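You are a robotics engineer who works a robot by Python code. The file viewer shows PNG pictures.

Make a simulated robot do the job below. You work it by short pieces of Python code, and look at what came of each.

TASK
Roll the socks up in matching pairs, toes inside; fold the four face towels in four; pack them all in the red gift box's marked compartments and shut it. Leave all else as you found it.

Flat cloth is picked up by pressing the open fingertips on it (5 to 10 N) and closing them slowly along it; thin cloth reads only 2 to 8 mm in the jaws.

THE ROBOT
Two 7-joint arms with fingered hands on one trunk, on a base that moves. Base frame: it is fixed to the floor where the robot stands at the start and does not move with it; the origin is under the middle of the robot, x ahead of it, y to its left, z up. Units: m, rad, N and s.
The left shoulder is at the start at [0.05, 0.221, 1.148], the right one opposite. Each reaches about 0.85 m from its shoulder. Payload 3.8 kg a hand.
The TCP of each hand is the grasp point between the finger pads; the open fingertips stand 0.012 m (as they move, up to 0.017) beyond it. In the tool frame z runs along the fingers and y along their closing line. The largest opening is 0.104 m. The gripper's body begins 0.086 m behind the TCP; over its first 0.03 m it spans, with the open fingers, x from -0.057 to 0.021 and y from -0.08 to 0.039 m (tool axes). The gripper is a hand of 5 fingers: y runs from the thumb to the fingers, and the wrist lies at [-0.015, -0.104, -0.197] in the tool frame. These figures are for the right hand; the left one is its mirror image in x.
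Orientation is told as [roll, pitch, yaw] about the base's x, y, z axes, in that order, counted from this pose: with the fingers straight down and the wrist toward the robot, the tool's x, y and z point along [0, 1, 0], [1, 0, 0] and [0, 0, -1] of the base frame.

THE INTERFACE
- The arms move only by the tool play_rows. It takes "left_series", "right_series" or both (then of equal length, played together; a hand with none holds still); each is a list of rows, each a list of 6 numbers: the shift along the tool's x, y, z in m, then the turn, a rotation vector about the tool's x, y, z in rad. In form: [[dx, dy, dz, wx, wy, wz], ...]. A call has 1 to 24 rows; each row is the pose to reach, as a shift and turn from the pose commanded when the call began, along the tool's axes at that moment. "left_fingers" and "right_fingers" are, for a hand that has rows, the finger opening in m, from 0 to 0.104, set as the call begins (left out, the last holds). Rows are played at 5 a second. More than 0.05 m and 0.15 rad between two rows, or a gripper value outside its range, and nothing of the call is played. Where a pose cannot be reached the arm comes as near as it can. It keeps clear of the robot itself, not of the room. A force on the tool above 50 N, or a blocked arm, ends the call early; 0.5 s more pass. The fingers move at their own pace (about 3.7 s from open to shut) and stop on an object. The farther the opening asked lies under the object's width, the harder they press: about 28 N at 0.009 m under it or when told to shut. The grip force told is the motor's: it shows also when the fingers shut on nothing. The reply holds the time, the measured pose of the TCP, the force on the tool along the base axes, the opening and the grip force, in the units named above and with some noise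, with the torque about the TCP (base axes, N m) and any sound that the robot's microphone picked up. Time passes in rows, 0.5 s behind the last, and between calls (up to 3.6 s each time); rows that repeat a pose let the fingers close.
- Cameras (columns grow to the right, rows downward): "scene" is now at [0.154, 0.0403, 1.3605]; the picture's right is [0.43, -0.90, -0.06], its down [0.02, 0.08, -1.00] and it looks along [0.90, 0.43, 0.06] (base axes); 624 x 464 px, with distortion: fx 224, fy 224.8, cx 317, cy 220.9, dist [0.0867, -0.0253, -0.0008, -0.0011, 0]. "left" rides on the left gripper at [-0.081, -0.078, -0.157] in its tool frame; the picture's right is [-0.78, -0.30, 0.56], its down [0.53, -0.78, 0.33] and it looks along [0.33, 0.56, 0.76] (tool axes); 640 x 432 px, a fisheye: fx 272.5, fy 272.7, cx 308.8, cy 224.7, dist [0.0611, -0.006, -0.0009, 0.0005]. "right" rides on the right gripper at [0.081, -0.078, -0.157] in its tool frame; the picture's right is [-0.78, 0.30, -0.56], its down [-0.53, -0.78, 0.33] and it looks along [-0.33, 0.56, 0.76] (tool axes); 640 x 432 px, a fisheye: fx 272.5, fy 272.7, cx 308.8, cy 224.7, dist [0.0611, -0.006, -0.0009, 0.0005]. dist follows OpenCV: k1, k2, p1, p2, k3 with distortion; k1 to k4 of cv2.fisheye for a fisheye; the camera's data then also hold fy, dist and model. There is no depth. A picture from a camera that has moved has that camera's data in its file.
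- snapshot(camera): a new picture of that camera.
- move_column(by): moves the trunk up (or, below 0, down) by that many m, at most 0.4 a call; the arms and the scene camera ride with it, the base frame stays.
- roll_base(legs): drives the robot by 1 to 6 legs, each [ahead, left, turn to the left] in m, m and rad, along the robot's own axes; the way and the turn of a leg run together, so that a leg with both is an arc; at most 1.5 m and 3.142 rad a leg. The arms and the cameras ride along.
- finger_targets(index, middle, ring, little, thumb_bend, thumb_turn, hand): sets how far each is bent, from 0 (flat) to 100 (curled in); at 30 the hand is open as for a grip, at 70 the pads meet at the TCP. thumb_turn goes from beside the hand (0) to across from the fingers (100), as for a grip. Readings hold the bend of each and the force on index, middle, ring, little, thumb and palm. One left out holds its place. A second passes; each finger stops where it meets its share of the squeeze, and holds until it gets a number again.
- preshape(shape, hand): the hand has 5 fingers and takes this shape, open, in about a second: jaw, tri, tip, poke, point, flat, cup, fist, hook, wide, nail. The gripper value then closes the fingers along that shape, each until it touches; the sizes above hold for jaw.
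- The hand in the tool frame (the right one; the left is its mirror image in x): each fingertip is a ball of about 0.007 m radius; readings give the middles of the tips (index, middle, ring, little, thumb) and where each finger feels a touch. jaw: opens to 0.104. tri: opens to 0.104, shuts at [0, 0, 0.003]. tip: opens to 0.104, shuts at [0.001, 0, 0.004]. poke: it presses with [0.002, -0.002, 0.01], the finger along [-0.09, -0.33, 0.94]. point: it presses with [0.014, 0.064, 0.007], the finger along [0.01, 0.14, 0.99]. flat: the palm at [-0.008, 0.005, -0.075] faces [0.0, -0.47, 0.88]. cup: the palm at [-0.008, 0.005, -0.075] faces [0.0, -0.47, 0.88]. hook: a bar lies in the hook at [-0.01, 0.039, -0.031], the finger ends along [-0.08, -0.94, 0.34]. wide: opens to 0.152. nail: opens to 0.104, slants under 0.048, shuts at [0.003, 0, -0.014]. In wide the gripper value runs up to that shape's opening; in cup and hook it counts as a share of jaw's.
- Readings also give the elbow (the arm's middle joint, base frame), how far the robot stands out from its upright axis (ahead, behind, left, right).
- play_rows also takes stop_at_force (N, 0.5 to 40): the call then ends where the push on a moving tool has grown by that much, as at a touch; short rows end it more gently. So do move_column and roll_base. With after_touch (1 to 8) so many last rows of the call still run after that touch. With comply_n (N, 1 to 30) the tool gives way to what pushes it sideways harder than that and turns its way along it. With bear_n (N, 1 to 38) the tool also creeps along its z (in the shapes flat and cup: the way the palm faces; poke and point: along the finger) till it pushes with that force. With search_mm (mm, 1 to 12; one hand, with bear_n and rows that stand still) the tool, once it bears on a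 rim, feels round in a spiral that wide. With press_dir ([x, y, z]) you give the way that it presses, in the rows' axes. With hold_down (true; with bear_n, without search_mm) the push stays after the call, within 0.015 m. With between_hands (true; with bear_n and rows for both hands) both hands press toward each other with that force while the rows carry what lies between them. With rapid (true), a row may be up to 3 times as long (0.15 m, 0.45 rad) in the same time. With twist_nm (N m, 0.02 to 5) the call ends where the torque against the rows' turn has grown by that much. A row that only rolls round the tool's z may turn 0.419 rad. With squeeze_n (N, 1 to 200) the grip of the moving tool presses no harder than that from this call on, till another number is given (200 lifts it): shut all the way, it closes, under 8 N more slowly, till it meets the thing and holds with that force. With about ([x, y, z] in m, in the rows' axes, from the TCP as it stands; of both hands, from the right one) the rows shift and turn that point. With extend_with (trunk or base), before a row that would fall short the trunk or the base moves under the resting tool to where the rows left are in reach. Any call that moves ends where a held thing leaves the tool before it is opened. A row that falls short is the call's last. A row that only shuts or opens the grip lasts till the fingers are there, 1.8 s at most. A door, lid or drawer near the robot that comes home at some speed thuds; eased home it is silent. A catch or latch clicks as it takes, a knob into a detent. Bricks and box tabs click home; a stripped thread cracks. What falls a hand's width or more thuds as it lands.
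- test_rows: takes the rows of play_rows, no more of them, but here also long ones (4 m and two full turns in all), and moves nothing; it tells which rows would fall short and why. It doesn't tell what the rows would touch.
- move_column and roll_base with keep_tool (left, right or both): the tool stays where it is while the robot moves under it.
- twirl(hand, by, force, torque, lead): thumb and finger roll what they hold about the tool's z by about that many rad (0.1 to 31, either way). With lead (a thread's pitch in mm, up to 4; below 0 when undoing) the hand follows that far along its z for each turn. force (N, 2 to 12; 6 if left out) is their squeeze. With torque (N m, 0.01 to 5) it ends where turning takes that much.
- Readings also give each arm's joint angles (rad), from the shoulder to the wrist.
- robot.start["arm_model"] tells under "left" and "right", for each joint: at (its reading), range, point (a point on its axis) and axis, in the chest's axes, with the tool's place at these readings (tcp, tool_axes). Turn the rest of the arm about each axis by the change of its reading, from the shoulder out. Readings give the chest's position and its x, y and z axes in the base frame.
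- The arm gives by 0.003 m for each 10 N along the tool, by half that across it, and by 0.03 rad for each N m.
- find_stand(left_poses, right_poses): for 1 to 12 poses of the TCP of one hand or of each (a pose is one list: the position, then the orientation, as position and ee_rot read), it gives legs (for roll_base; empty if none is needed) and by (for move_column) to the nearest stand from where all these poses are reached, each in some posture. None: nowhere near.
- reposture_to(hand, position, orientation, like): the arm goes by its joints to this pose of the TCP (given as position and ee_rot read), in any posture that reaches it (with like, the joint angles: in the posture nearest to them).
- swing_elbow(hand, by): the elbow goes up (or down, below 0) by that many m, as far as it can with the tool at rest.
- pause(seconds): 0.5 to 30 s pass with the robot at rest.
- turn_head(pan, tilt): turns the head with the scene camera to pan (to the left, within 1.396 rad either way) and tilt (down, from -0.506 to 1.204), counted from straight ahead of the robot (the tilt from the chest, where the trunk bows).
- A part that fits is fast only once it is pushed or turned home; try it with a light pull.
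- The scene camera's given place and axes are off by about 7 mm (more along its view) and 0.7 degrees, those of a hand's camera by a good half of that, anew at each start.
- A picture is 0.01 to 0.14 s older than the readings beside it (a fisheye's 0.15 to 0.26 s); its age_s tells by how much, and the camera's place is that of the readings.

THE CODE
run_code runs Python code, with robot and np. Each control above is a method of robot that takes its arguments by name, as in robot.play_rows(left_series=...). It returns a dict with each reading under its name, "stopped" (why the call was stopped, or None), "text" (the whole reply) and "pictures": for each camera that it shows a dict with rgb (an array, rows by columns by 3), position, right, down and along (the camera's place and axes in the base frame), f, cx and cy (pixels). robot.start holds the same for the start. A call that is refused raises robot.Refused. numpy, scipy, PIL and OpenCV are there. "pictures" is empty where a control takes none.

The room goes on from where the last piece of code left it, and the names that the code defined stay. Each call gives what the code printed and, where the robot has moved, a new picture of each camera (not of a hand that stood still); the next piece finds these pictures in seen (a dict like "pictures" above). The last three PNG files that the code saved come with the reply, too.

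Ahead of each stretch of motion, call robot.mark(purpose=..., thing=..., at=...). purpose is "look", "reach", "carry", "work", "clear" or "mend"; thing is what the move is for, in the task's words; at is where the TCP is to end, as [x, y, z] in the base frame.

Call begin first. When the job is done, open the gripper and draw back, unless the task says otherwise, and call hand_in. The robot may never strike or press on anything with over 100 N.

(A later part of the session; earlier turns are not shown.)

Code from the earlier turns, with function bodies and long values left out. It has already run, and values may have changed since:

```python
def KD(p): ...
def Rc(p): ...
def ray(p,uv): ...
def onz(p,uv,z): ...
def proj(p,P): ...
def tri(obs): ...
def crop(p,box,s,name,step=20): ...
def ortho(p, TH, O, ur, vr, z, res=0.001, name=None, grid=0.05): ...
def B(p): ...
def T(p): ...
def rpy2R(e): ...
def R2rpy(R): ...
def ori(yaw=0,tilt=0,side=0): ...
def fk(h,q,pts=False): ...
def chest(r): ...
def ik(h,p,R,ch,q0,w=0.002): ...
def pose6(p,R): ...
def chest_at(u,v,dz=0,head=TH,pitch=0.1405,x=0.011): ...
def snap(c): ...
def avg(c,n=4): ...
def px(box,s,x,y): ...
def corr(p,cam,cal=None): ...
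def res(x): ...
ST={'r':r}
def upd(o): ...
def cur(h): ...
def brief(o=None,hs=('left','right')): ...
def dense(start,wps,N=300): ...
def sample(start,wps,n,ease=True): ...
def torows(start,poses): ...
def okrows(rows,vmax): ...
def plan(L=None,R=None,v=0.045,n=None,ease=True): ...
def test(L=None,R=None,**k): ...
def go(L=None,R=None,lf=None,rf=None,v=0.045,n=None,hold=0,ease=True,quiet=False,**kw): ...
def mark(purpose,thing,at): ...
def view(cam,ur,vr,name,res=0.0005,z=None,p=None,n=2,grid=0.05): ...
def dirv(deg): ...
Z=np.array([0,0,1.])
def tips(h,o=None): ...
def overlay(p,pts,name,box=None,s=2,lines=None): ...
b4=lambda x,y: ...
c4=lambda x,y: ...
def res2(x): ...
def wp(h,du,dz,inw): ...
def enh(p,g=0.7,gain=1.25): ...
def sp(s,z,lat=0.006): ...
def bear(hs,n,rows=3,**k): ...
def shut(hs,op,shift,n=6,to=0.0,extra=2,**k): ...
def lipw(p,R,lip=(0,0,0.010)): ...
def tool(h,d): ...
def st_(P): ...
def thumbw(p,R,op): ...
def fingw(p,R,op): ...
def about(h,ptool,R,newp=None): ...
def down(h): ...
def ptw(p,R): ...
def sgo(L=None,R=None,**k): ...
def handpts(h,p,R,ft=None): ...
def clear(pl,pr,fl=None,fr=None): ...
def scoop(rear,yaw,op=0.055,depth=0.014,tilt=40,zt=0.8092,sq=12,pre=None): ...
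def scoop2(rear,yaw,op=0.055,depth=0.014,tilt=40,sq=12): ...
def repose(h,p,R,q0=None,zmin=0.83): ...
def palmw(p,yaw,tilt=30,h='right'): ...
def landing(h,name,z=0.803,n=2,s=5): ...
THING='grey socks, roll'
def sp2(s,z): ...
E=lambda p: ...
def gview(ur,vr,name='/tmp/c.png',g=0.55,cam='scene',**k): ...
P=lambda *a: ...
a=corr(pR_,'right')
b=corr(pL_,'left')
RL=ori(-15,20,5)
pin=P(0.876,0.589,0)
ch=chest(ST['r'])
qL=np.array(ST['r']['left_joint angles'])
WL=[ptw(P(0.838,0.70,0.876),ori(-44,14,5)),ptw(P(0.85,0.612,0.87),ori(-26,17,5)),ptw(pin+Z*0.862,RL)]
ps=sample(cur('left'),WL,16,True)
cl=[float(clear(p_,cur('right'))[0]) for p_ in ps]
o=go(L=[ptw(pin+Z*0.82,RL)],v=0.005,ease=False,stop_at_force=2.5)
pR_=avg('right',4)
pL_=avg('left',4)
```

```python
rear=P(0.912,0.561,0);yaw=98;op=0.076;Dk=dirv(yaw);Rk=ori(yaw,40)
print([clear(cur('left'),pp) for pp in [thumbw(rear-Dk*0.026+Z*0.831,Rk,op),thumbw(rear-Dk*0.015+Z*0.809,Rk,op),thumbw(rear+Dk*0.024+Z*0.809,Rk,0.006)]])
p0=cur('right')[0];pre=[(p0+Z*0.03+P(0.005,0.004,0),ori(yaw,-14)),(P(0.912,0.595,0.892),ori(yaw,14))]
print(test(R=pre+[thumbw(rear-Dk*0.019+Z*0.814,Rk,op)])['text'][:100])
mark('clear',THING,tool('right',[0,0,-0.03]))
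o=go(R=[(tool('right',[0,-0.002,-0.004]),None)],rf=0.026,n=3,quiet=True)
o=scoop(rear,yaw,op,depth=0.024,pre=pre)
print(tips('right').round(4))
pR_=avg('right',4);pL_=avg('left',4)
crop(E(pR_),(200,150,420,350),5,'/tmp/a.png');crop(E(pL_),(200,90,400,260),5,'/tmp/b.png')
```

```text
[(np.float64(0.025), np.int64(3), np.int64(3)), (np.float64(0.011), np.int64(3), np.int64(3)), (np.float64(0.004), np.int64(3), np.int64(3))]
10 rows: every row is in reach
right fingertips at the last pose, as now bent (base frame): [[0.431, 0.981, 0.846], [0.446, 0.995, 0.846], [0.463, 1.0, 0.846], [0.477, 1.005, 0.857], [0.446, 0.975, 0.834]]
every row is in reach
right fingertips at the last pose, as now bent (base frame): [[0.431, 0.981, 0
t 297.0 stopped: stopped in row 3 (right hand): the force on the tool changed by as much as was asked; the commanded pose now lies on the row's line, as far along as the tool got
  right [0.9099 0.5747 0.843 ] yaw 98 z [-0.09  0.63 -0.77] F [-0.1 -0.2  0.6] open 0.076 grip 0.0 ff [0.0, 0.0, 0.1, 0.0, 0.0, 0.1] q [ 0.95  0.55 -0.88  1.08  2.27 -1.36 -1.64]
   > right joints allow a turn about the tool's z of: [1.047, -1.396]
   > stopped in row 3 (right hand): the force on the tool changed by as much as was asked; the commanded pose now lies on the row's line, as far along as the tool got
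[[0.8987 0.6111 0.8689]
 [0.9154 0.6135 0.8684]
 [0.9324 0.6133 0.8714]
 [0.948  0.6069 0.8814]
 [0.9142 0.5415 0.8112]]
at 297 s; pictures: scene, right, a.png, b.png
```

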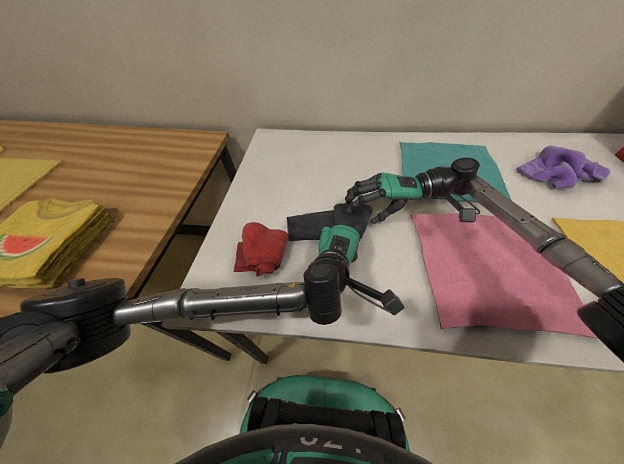

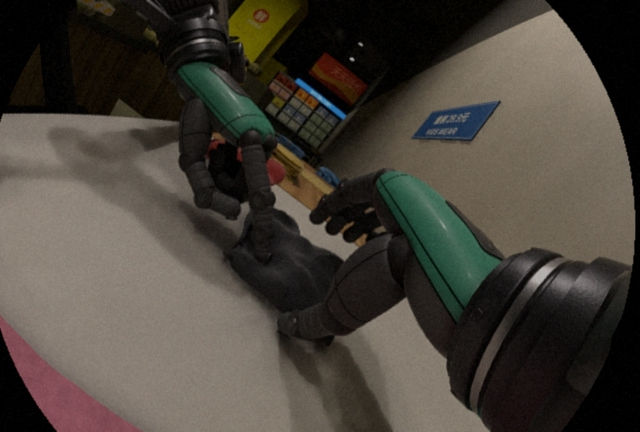

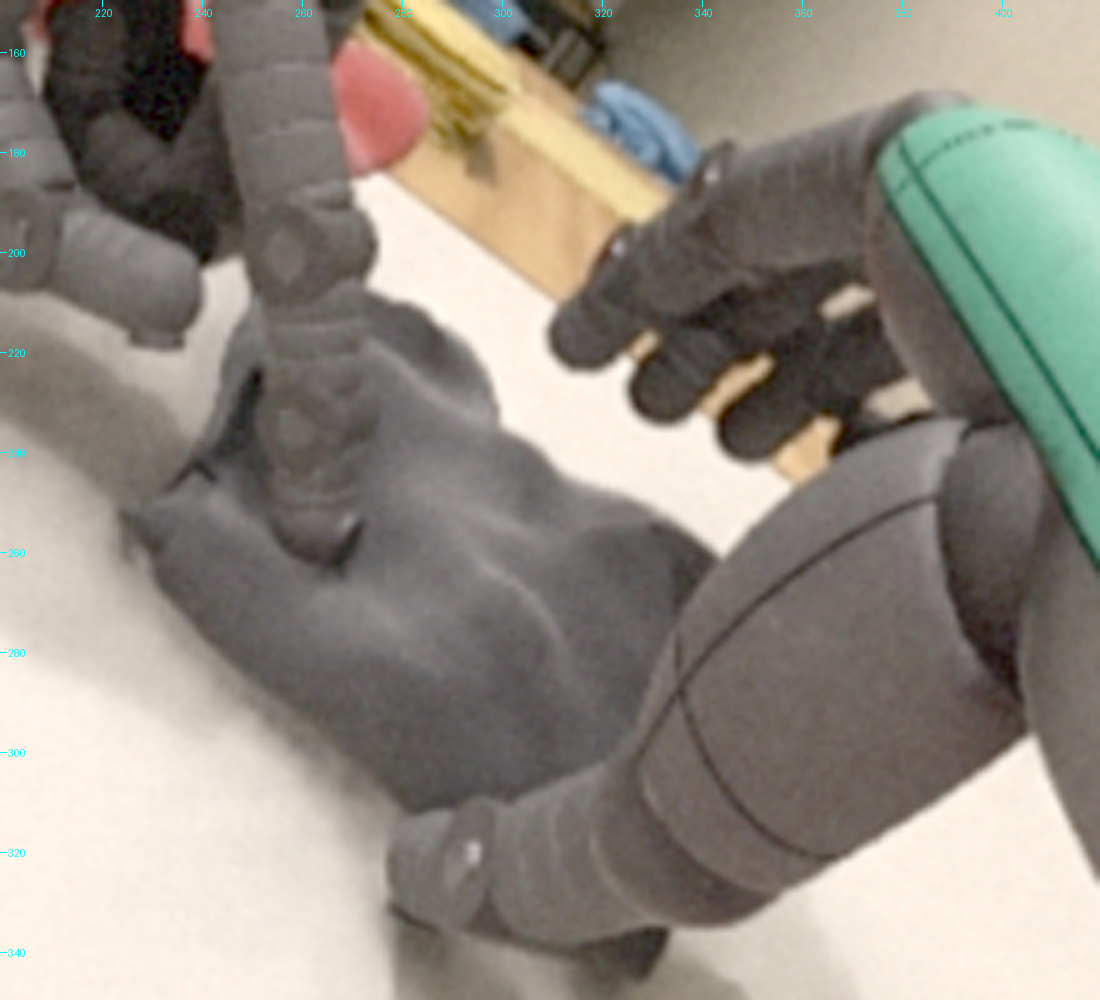

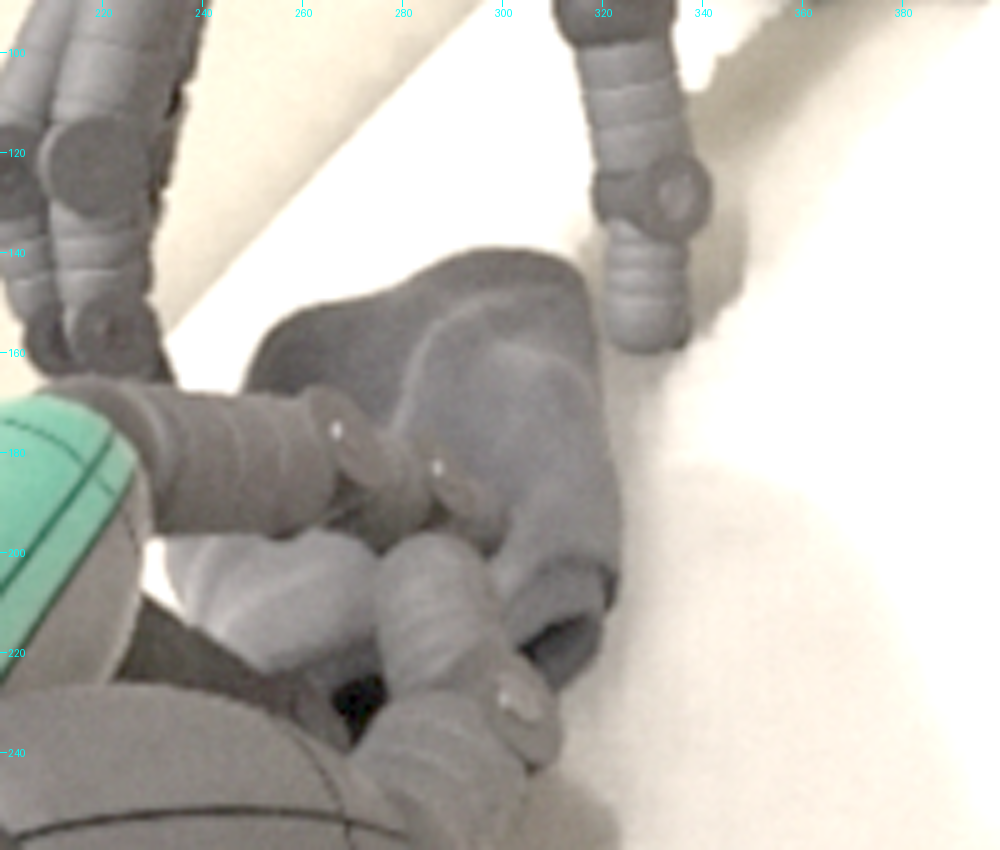

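```python
o=scoop2(rear,yaw,op,depth=0.027,sq=14)
print(tips('right').round(4))
WL=[ptw(P(0.868,0.59,0.85),RL),ptw(P(0.83,0.625,0.875),ori(-20,20,5))]
W=[lipw(P(0.906,0.609,0.838),ori(99,24)),lipw(P(0.901,0.636,0.854),ori(100,0))]
print([clear(WL[-1],w) for w in W])
mark('clear',THING,WL[-1][0])
o=sgo(L=WL,v=0.035,quiet=True)
mark('work',THING,W[-1][0])
o=sgo(R=W,v=0.025)
pR_=avg('right',4);pL_=avg('left',4)
crop(E(pR_),(200,100,420,370),4,'/tmp/a.png');crop(E(pL_),(200,60,400,260),5,'/tmp/b.png')
```

```text
t 300.7 stopped: None
  right [0.9082 0.593  0.8241] yaw 98 z [-0.08  0.64 -0.76] F [ 0.9 -1.1  8.8] open 0.0032 grip 13.5 ff [0.0, 0.1, 0.1, 0.1, 2.0, 0.1] q [ 0.93  0.5  -0.88  1.04  2.25 -1.34 -1.67]
   > right_touch: [-, -, -, -, [0.0043, -0.0213, 0.0117]]
   > right joints allow a turn about the tool's z of: [1.047, -1.396]
[[0.8991 0.5966 0.8229]
 [0.9189 0.6008 0.8246]
 [0.9358 0.5999 0.8254]
 [0.9473 0.6233 0.8606]
 [0.9102 0.5815 0.8109]]
[(np.float64(0.048), np.int64(3), np.int64(3)), (np.float64(0.044), np.int64(3), np.int64(3))]
t 304.3 stopped: None
  right [0.9005 0.6363 0.8594] yaw 100 z [-0. -0. -1.] F [ 0.1 -0.2  0.1] open 0.0006 grip 14.1 ff [0.1, 0.0, 0.0, 0.0, 0.1, 0.1] q [ 1.31  0.48 -1.25  1.39  1.72 -1.25 -0.98]
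   > right joints allow a turn about the tool's z of: [3.84, -1.92]
at 305 s; pictures: scene, right, left, a.png, b.png
```

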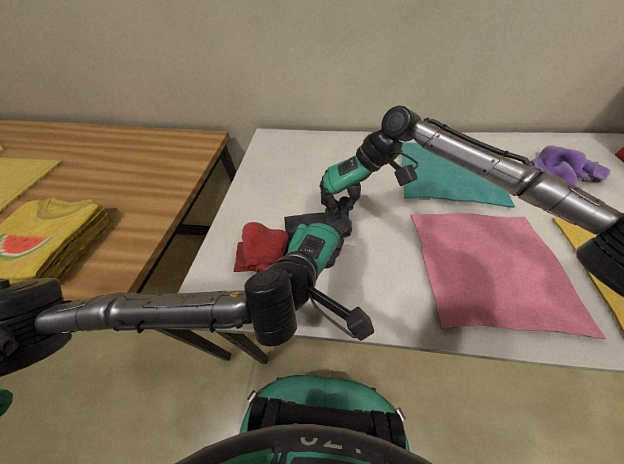

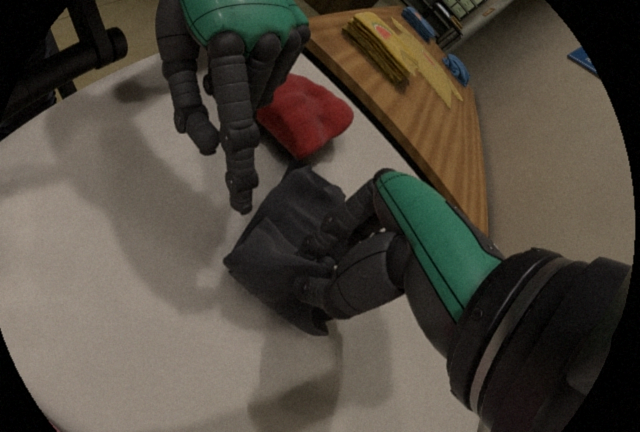

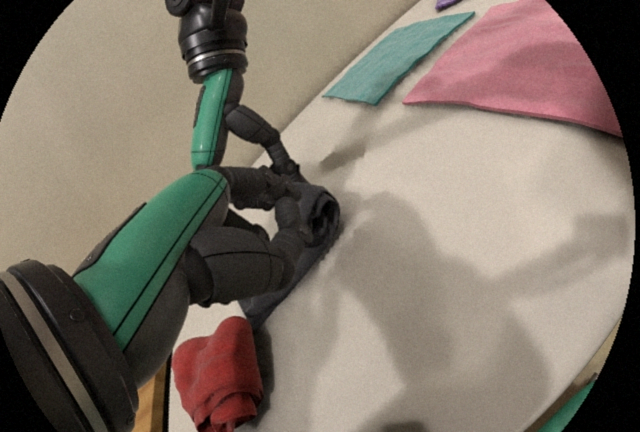

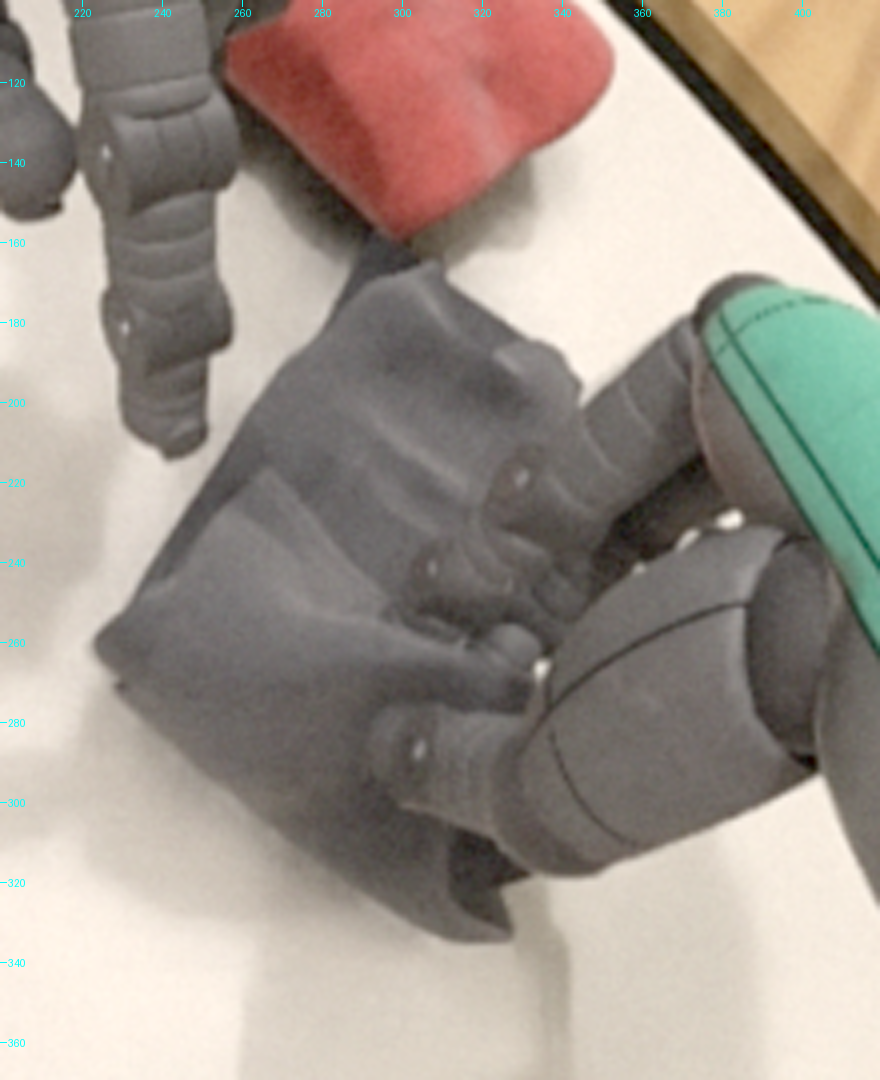

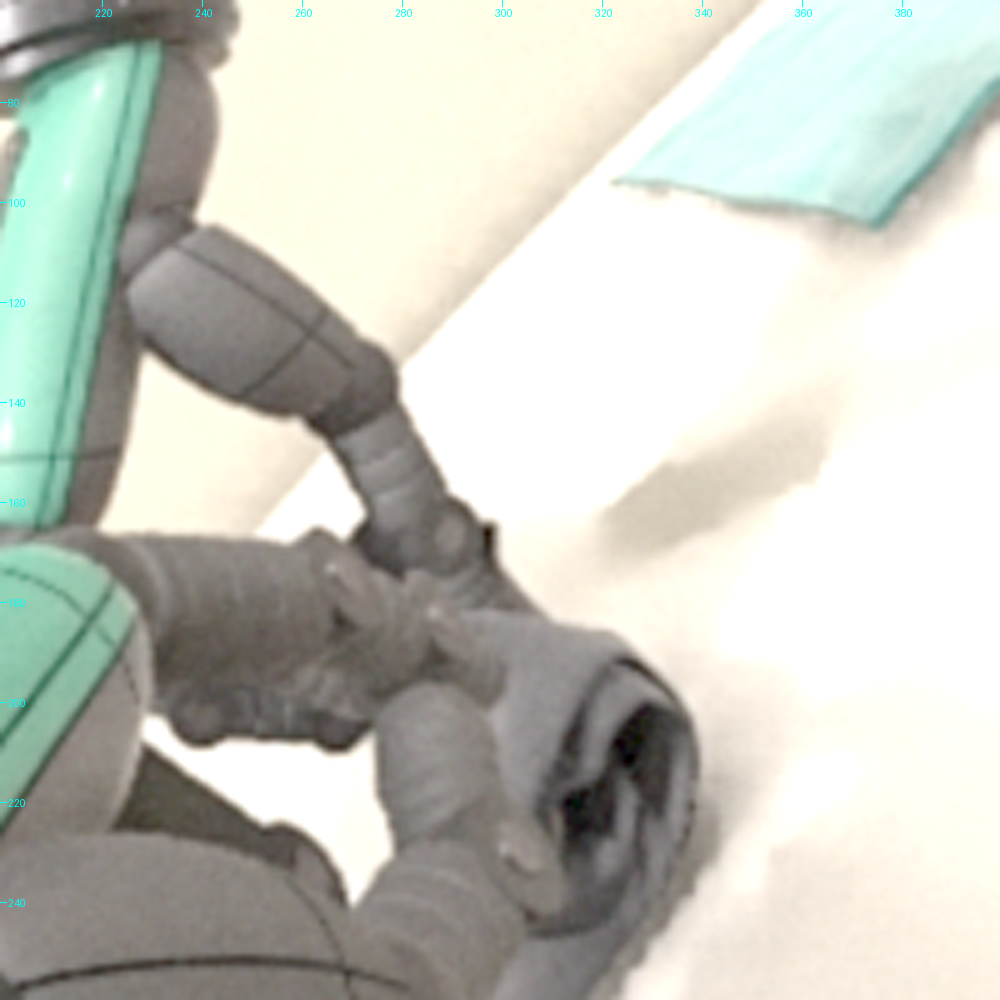

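```python
W=[lipw(P(0.895,0.668,0.85),ori(100,-16)),lipw(P(0.891,0.690,0.835),ori(100,-29))]
print([clear(cur('left'),w) for w in W])
mark('work',THING,W[-1][0])
o=sgo(R=W,v=0.02)
pR_=avg('right',4);pL_=avg('left',4)
crop(E(pR_),(200,100,420,380),4,'/tmp/a.png');crop(E(pL_),(200,140,400,340),5,'/tmp/b.png')
gview((0.72,1.1),(0.5,0.9))
```

```text
[(np.float64(0.052), np.int64(3), np.int64(14)), (np.float64(0.042), np.int64(10), np.int64(15))]
t 306.6 stopped: None
  right [0.8898 0.6946 0.844 ] yaw 100 z [ 0.08 -0.48 -0.87] F [ 0.7 -0.1  0.4] open 0.0 grip 14.4 ff [0.0, 0.0, 0.1, 0.0, 0.0, 0.0] q [ 1.49  0.08 -1.49  1.18  1.43 -1.44 -0.67]
   > right joints allow a turn about the tool's z of: [2.618, -0.698]
at 307 s; pictures: scene, right, a.png, b.png, c.png
```

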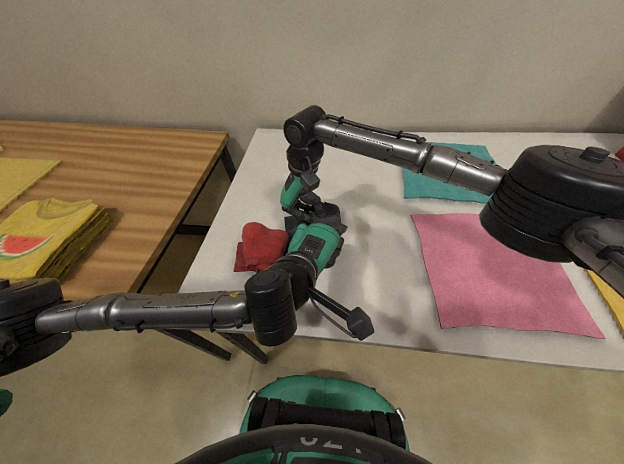

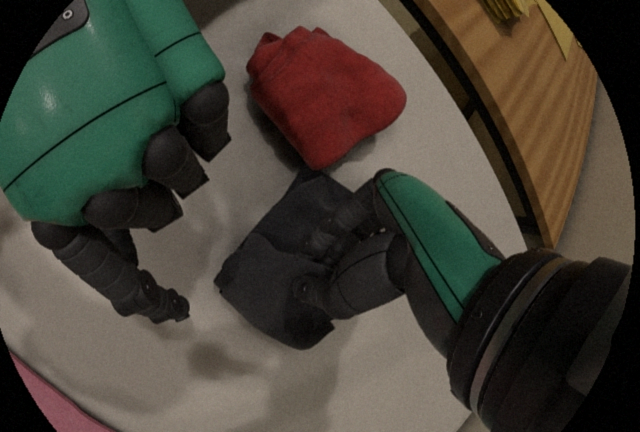

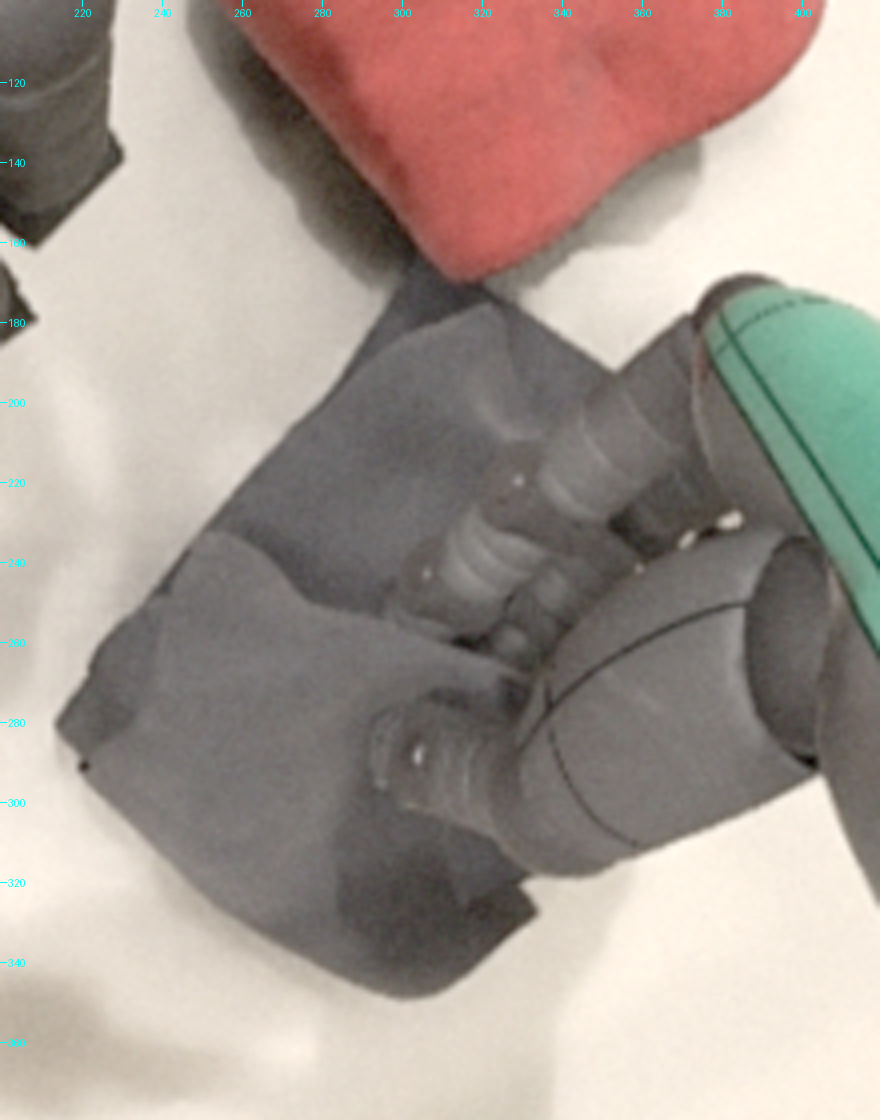

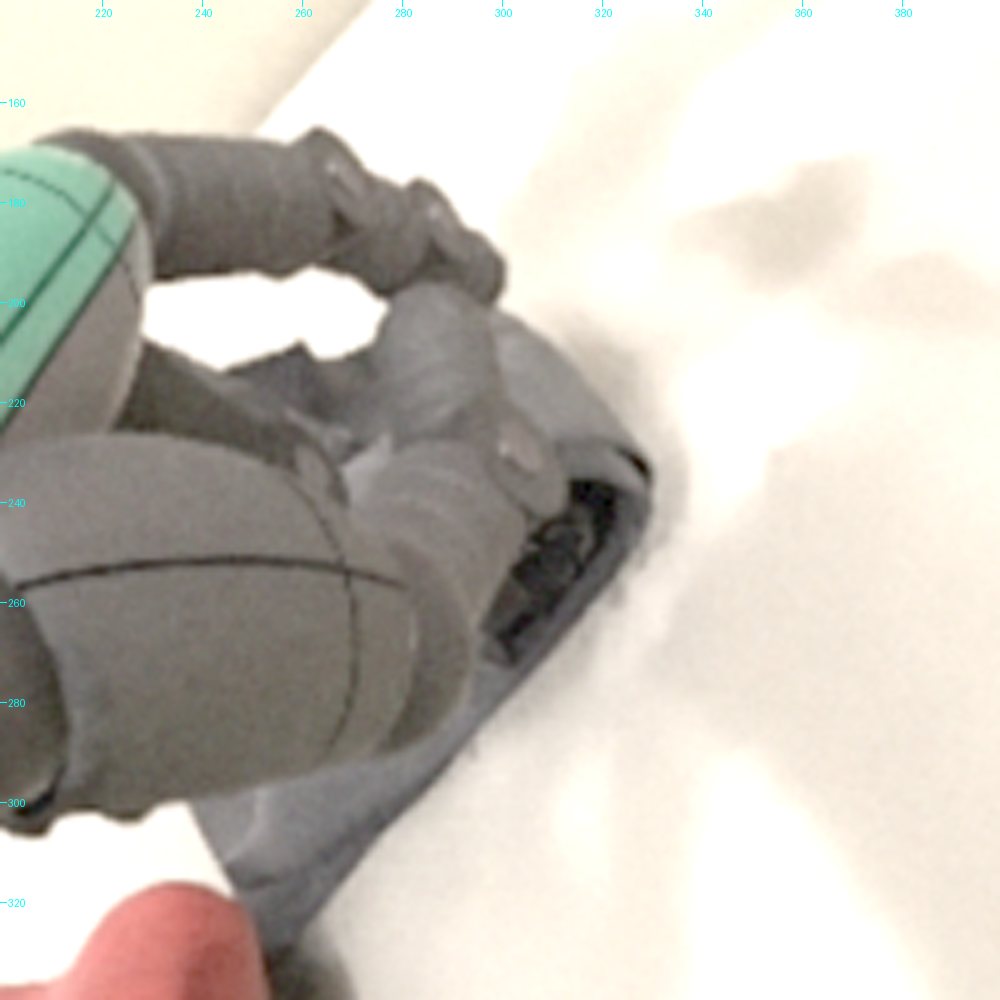

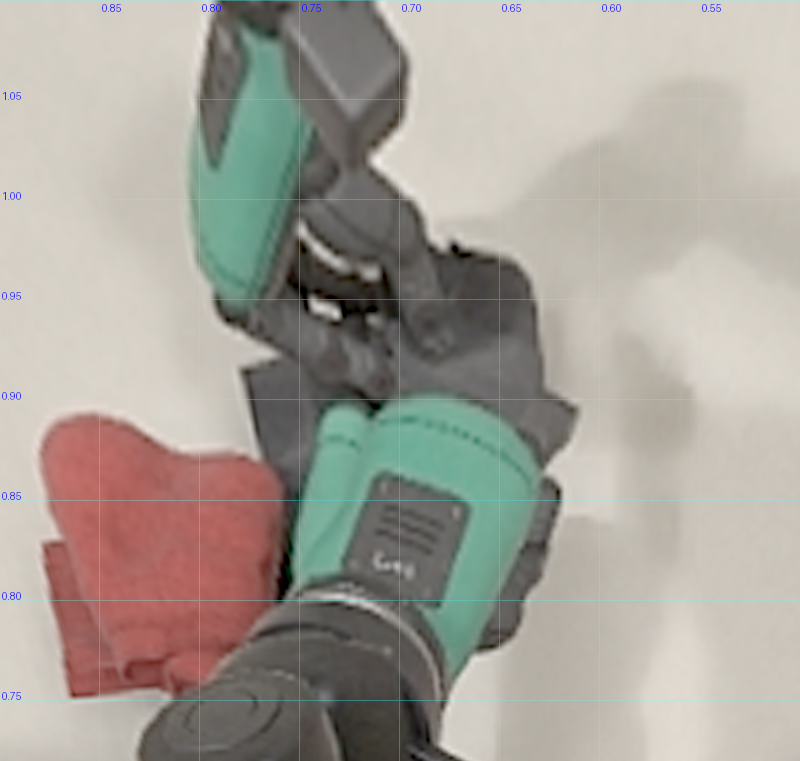

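```python
pin=P(0.868,0.664,0);RL=ori(-15,20,5)
print([clear(ptw(pin+Z*z,RL),cur('right')) for z in (0.865,0.845,0.825)])
mark('work',THING,ptw(pin+Z*0.825,RL)[0])
o=sgo(L=[ptw(pin+Z*0.862,RL)],v=0.025,quiet=True)
o=go(L=[ptw(pin+Z*0.825,RL)],v=0.005,ease=False,stop_at_force=2.5)
rear=P(0.903,0.631,0);yaw=99;op=0.08;Dk=dirv(yaw);Rk=ori(yaw,40)
print([clear(cur('left'),pp) for pp in [thumbw(rear-Dk*0.026+Z*0.831,Rk,op),thumbw(rear-Dk*0.015+Z*0.809,Rk,op),thumbw(rear+Dk*0.03+Z*0.809,Rk,0.006)]])
p0=cur('right')[0];pre=[(p0+Z*0.03+P(0.006,0.004,0),ori(yaw,-14)),(P(0.904,0.668,0.897),ori(yaw,14))]
mark('clear',THING,tool('right',[0,0,-0.03]))
o=go(R=[(tool('right',[0,-0.002,-0.004]),None)],rf=0.028,n=3,quiet=True)
o=scoop(rear,yaw,op,depth=0.03,pre=pre)
print(tips('right').round(4))
pR_=avg('right',4);pL_=avg('left',4)
crop(E(pR_),(200,150,420,350),5,'/tmp/a.png');crop(E(pL_),(200,90,400,260),5,'/tmp/b.png')
```

```text
[(np.float64(0.009), np.int64(3), np.int64(14)), (np.float64(0.01), np.int64(3), np.int64(14)), (np.float64(0.014), np.int64(3), np.int64(3))]
t 310.6 stopped: stopped in row 8 (left hand): the force on the tool changed by as much as was asked; the commanded pose now lies on the row's line, as far along as the tool got
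  left [0.8144 0.6932 0.8046] yaw -15 z [ 0.36 -0.01 -0.93] F [-0.3 -0.3  2.2] open 0.0 grip 0.1 ff [0.0, 0.0, 0.0, 0.1, 0.0, 0.0] q [ 0.74  0.8  -1.35  2.28 -0.22 -1.29  1.26]
   > left joints allow a turn about the tool's z of: [2.269, -1.571]
   > stopped in row 8 (left hand): the force on the tool changed by as much as was asked; the commanded pose now lies on the row's line, as far along as the tool got
[(np.float64(0.024), np.int64(3), np.int64(3)), (np.float64(0.009), np.int64(3), np.int64(3)), (np.float64(-0.0), np.int64(3), np.int64(3))]
t 316.4 stopped: stopped in row 3 (right hand): the force on the tool changed by as much as was asked; the commanded pose now lies on the row's line, as far along as the tool got
  right [0.9    0.6469 0.8442] yaw 99 z [-0.1   0.64 -0.76] F [-0.2 -0.3  0.9] open 0.079 grip 0.1 ff [0.0, 0.0, 0.1, 0.0, 0.6, 0.0] q [ 0.92  0.43 -0.85  1.14  2.16 -1.26 -1.56]
   > right_touch: [-, -, -, -, [0.0036, -0.0543, 0.0111]]
   > right joints allow a turn about the tool's z of: [0.873, -1.571]
   > stopped in row 3 (right hand): the force on the tool changed by as much as was asked; the commanded pose now lies on the row's line, as far along as the tool got
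[[0.8876 0.6844 0.8717]
 [0.9043 0.6873 0.871 ]
 [0.9212 0.6868 0.8744]
 [0.9374 0.6796 0.8856]
 [0.9058 0.6121 0.8112]]
at 316 s; pictures: scene, right, left, a.png, b.png
```

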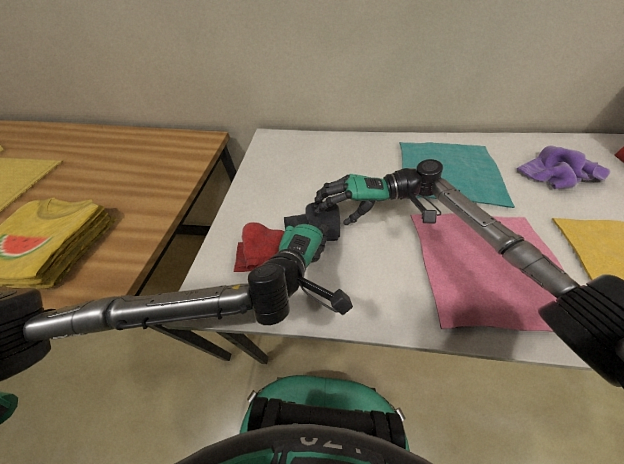

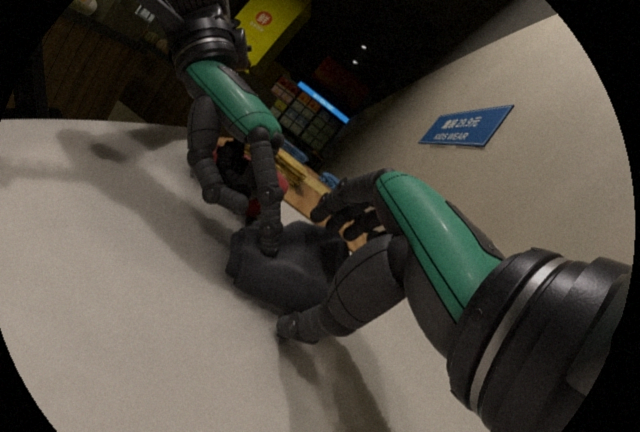

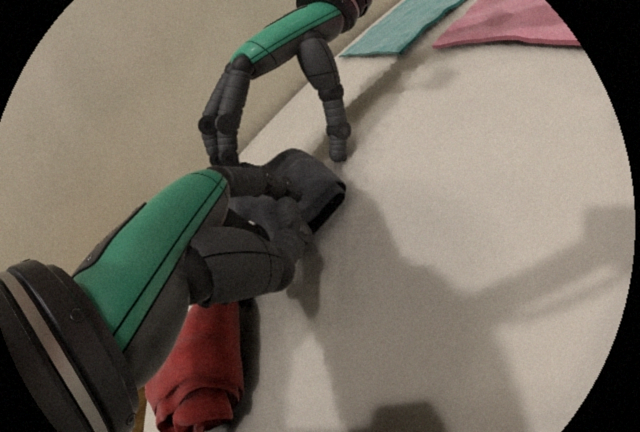

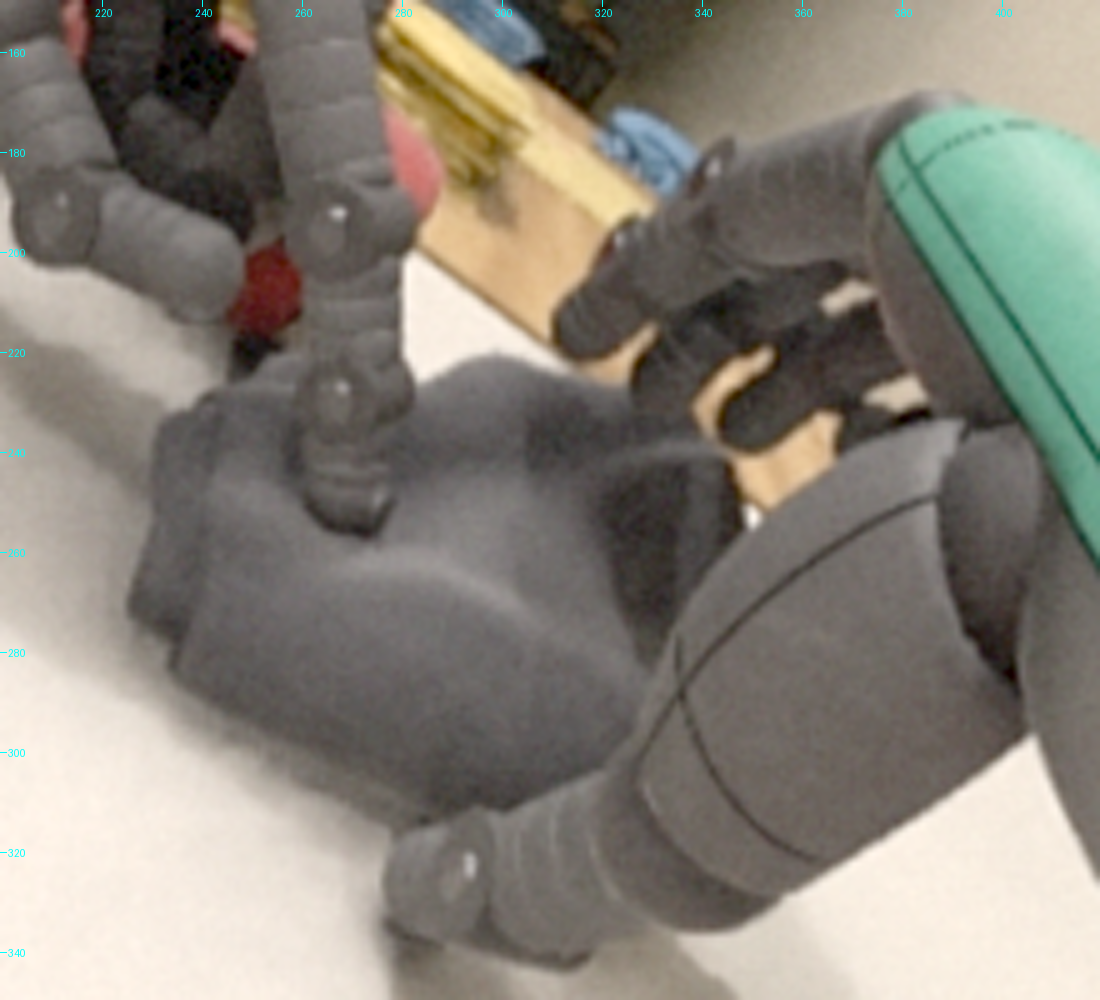

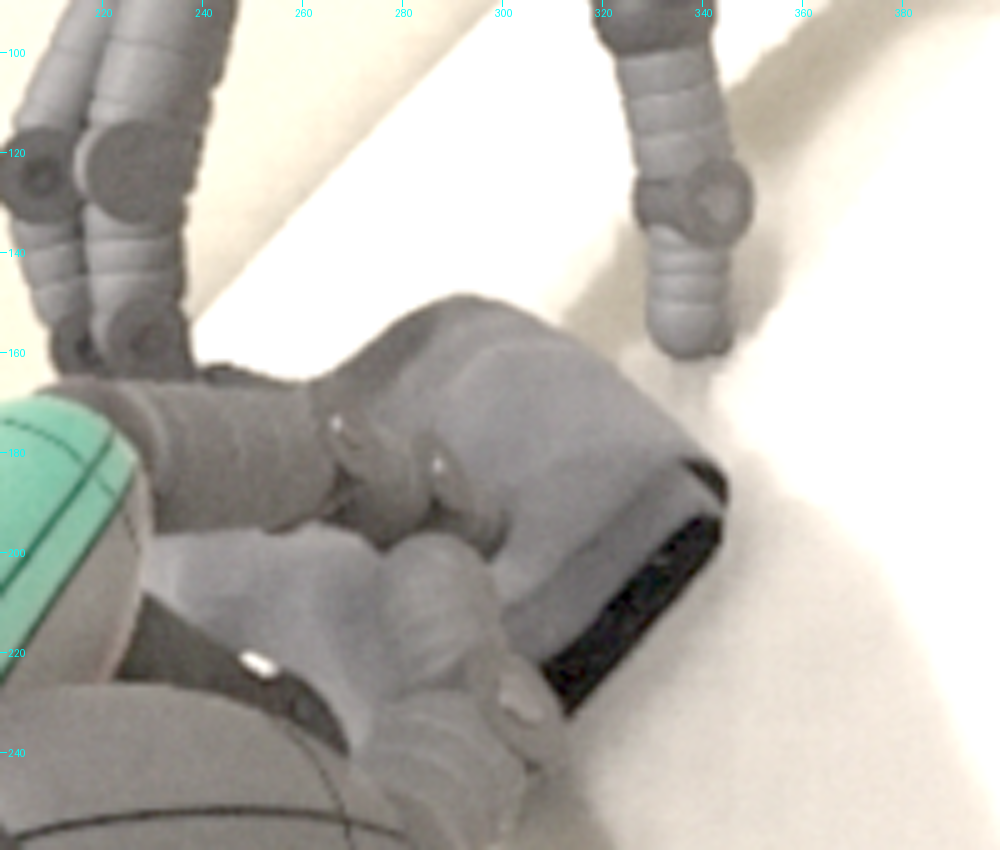

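```python
rear=P(0.906,0.631,0)
o=scoop2(rear,yaw,op,depth=0.03,sq=14)
print(tips('right').round(4))
WL=[ptw(P(0.86,0.662,0.86),RL),ptw(P(0.825,0.63,0.88),ori(-22,20,5))]
W=[lipw(P(0.906,0.662,0.843),ori(99,24)),lipw(P(0.912,0.63,0.861),ori(99,0))]
print([clear(WL[-1],w) for w in W])
mark('clear',THING,WL[-1][0])
o=sgo(L=WL,v=0.035,quiet=True)
mark('work',THING,W[-1][0])
o=sgo(R=W,v=0.022)
pR_=avg('right',4);pL_=avg('left',4)
crop(E(pR_),(200,100,420,370),4,'/tmp/a.png');crop(E(pL_),(200,100,400,300),5,'/tmp/b.png')
```

```text
t 320.2 stopped: None
  right [0.9003 0.6654 0.8242] yaw 99 z [-0.1   0.63 -0.77] F [-0.4 -1.3 10.4] open 0.0042 grip 13.6 ff [0.1, 0.0, 0.1, 0.0, 0.0, 0.0] q [ 0.91  0.36 -0.86  1.06  2.13 -1.26 -1.6 ]
   > right joints allow a turn about the tool's z of: [0.873, -0.873]
[[0.8928 0.6739 0.8252]
 [0.9099 0.6773 0.8258]
 [0.9277 0.6719 0.8266]
 [0.9428 0.6663 0.8346]
 [0.9008 0.6557 0.8119]]
[(np.float64(0.061), np.int64(3), np.int64(3)), (np.float64(0.059), np.int64(3), np.int64(3))]
t 324.4 stopped: None
  right [0.9115 0.631  0.8662] yaw 99 z [-0.   -0.01 -1.  ] F [-0.1  0.1  0.3] open 0.0 grip 14.1 ff [0.0, 0.0, 0.0, 0.0, 0.0, 0.1] q [ 1.28  0.45 -1.17  1.35  1.68 -1.3  -0.99]
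   > right joints allow a turn about the tool's z of: [3.84, -1.222]
at 324 s; pictures: scene, right, left, a.png, b.png
```

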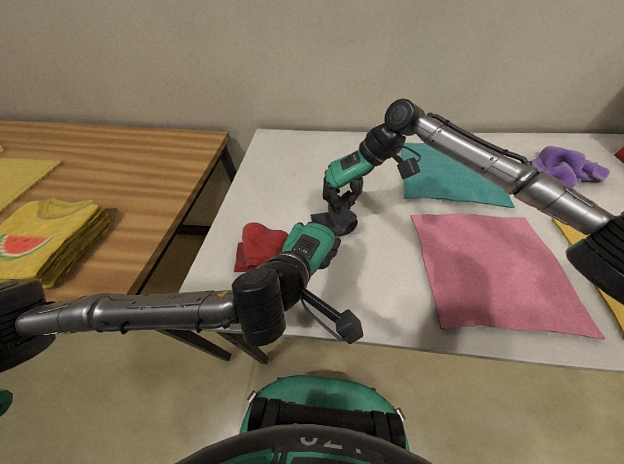

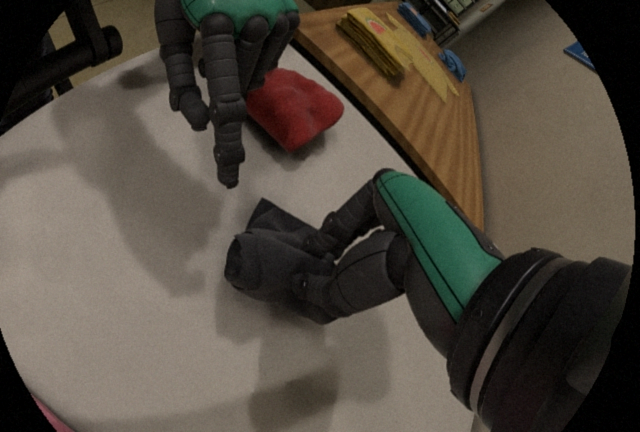

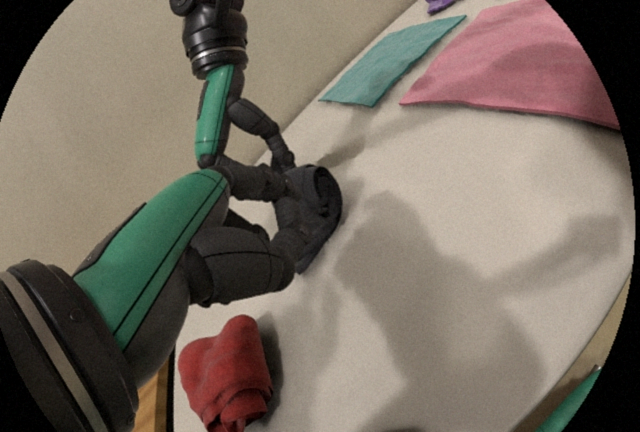

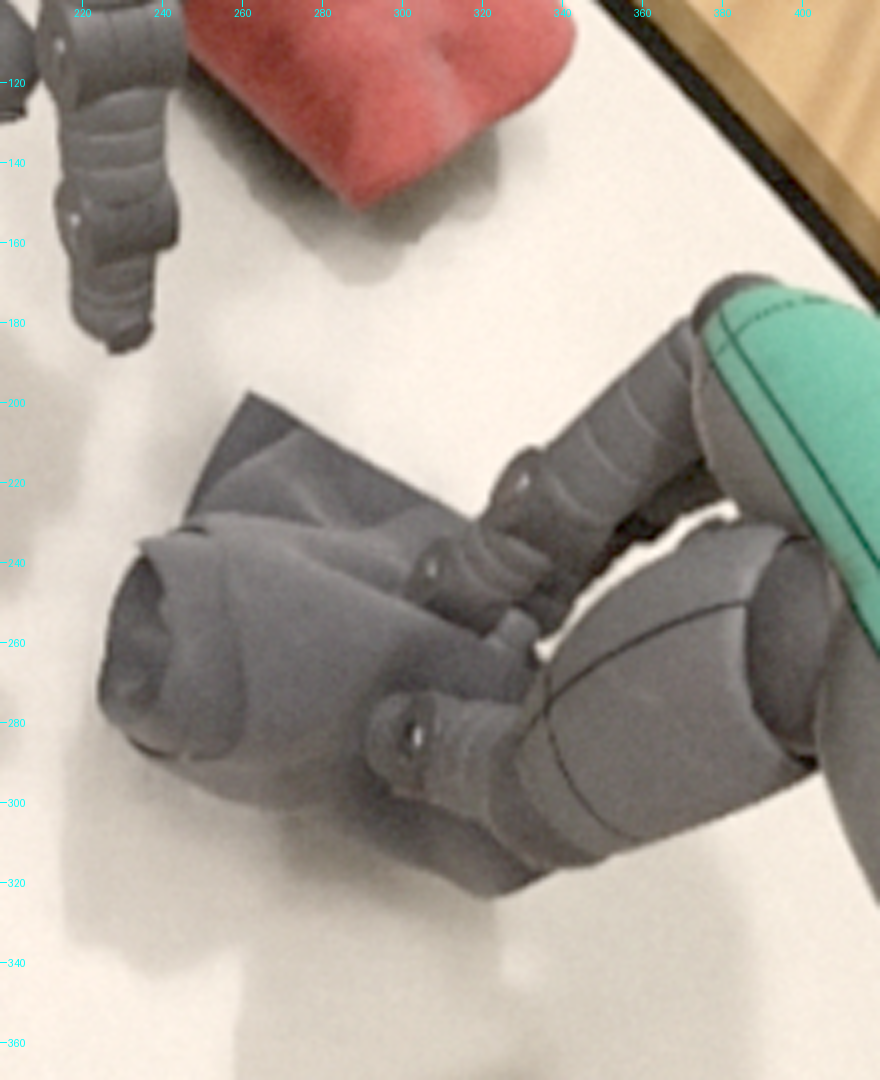

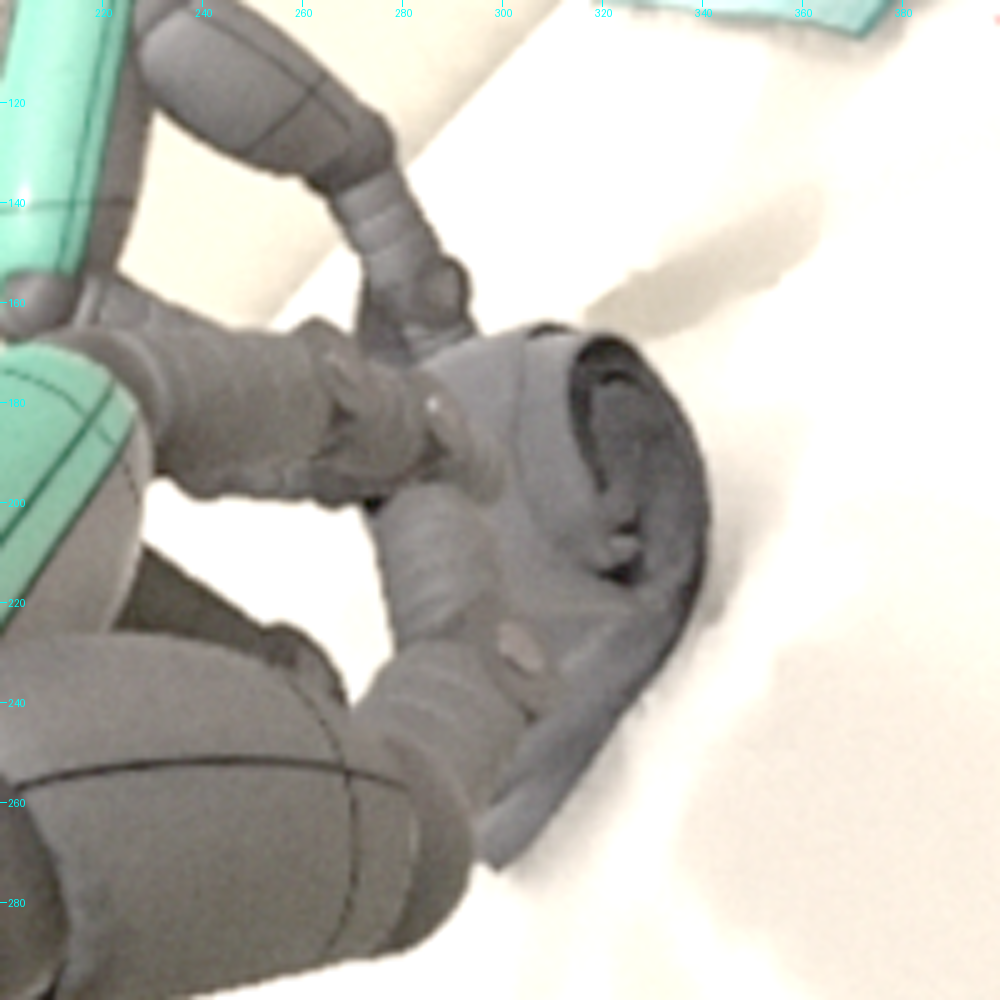

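```python
W=[lipw(P(0.906,0.666,0.858),ori(99,-16)),lipw(P(0.901,0.697,0.839),ori(99,-33))]
print([clear(cur('left'),w) for w in W])
mark('work',THING,W[-1][0])
o=sgo(R=W,v=0.02)
pR_=avg('right',4);pL_=avg('left',4)
crop(E(pR_),(200,140,420,380),4,'/tmp/a.png');crop(E(pL_),(200,140,400,340),5,'/tmp/b.png')
```

```text
[(np.float64(0.064), np.int64(3), np.int64(14)), (np.float64(0.043), np.int64(10), np.int64(15))]
t 326.1 stopped: None
  right [0.8998 0.7016 0.8473] yaw 99 z [ 0.08 -0.54 -0.84] F [ 0.6 -0.   0.6] open 0.0 grip 13.6 ff [0.1, 0.0, 0.0, 0.1, 0.0, 0.0] q [ 1.49 -0.01 -1.48  1.06  1.38 -1.48 -0.67]
   > right joints allow a turn about the tool's z of: [2.443, -0.524]
at 329 s; pictures: scene, right, a.png, b.png
```

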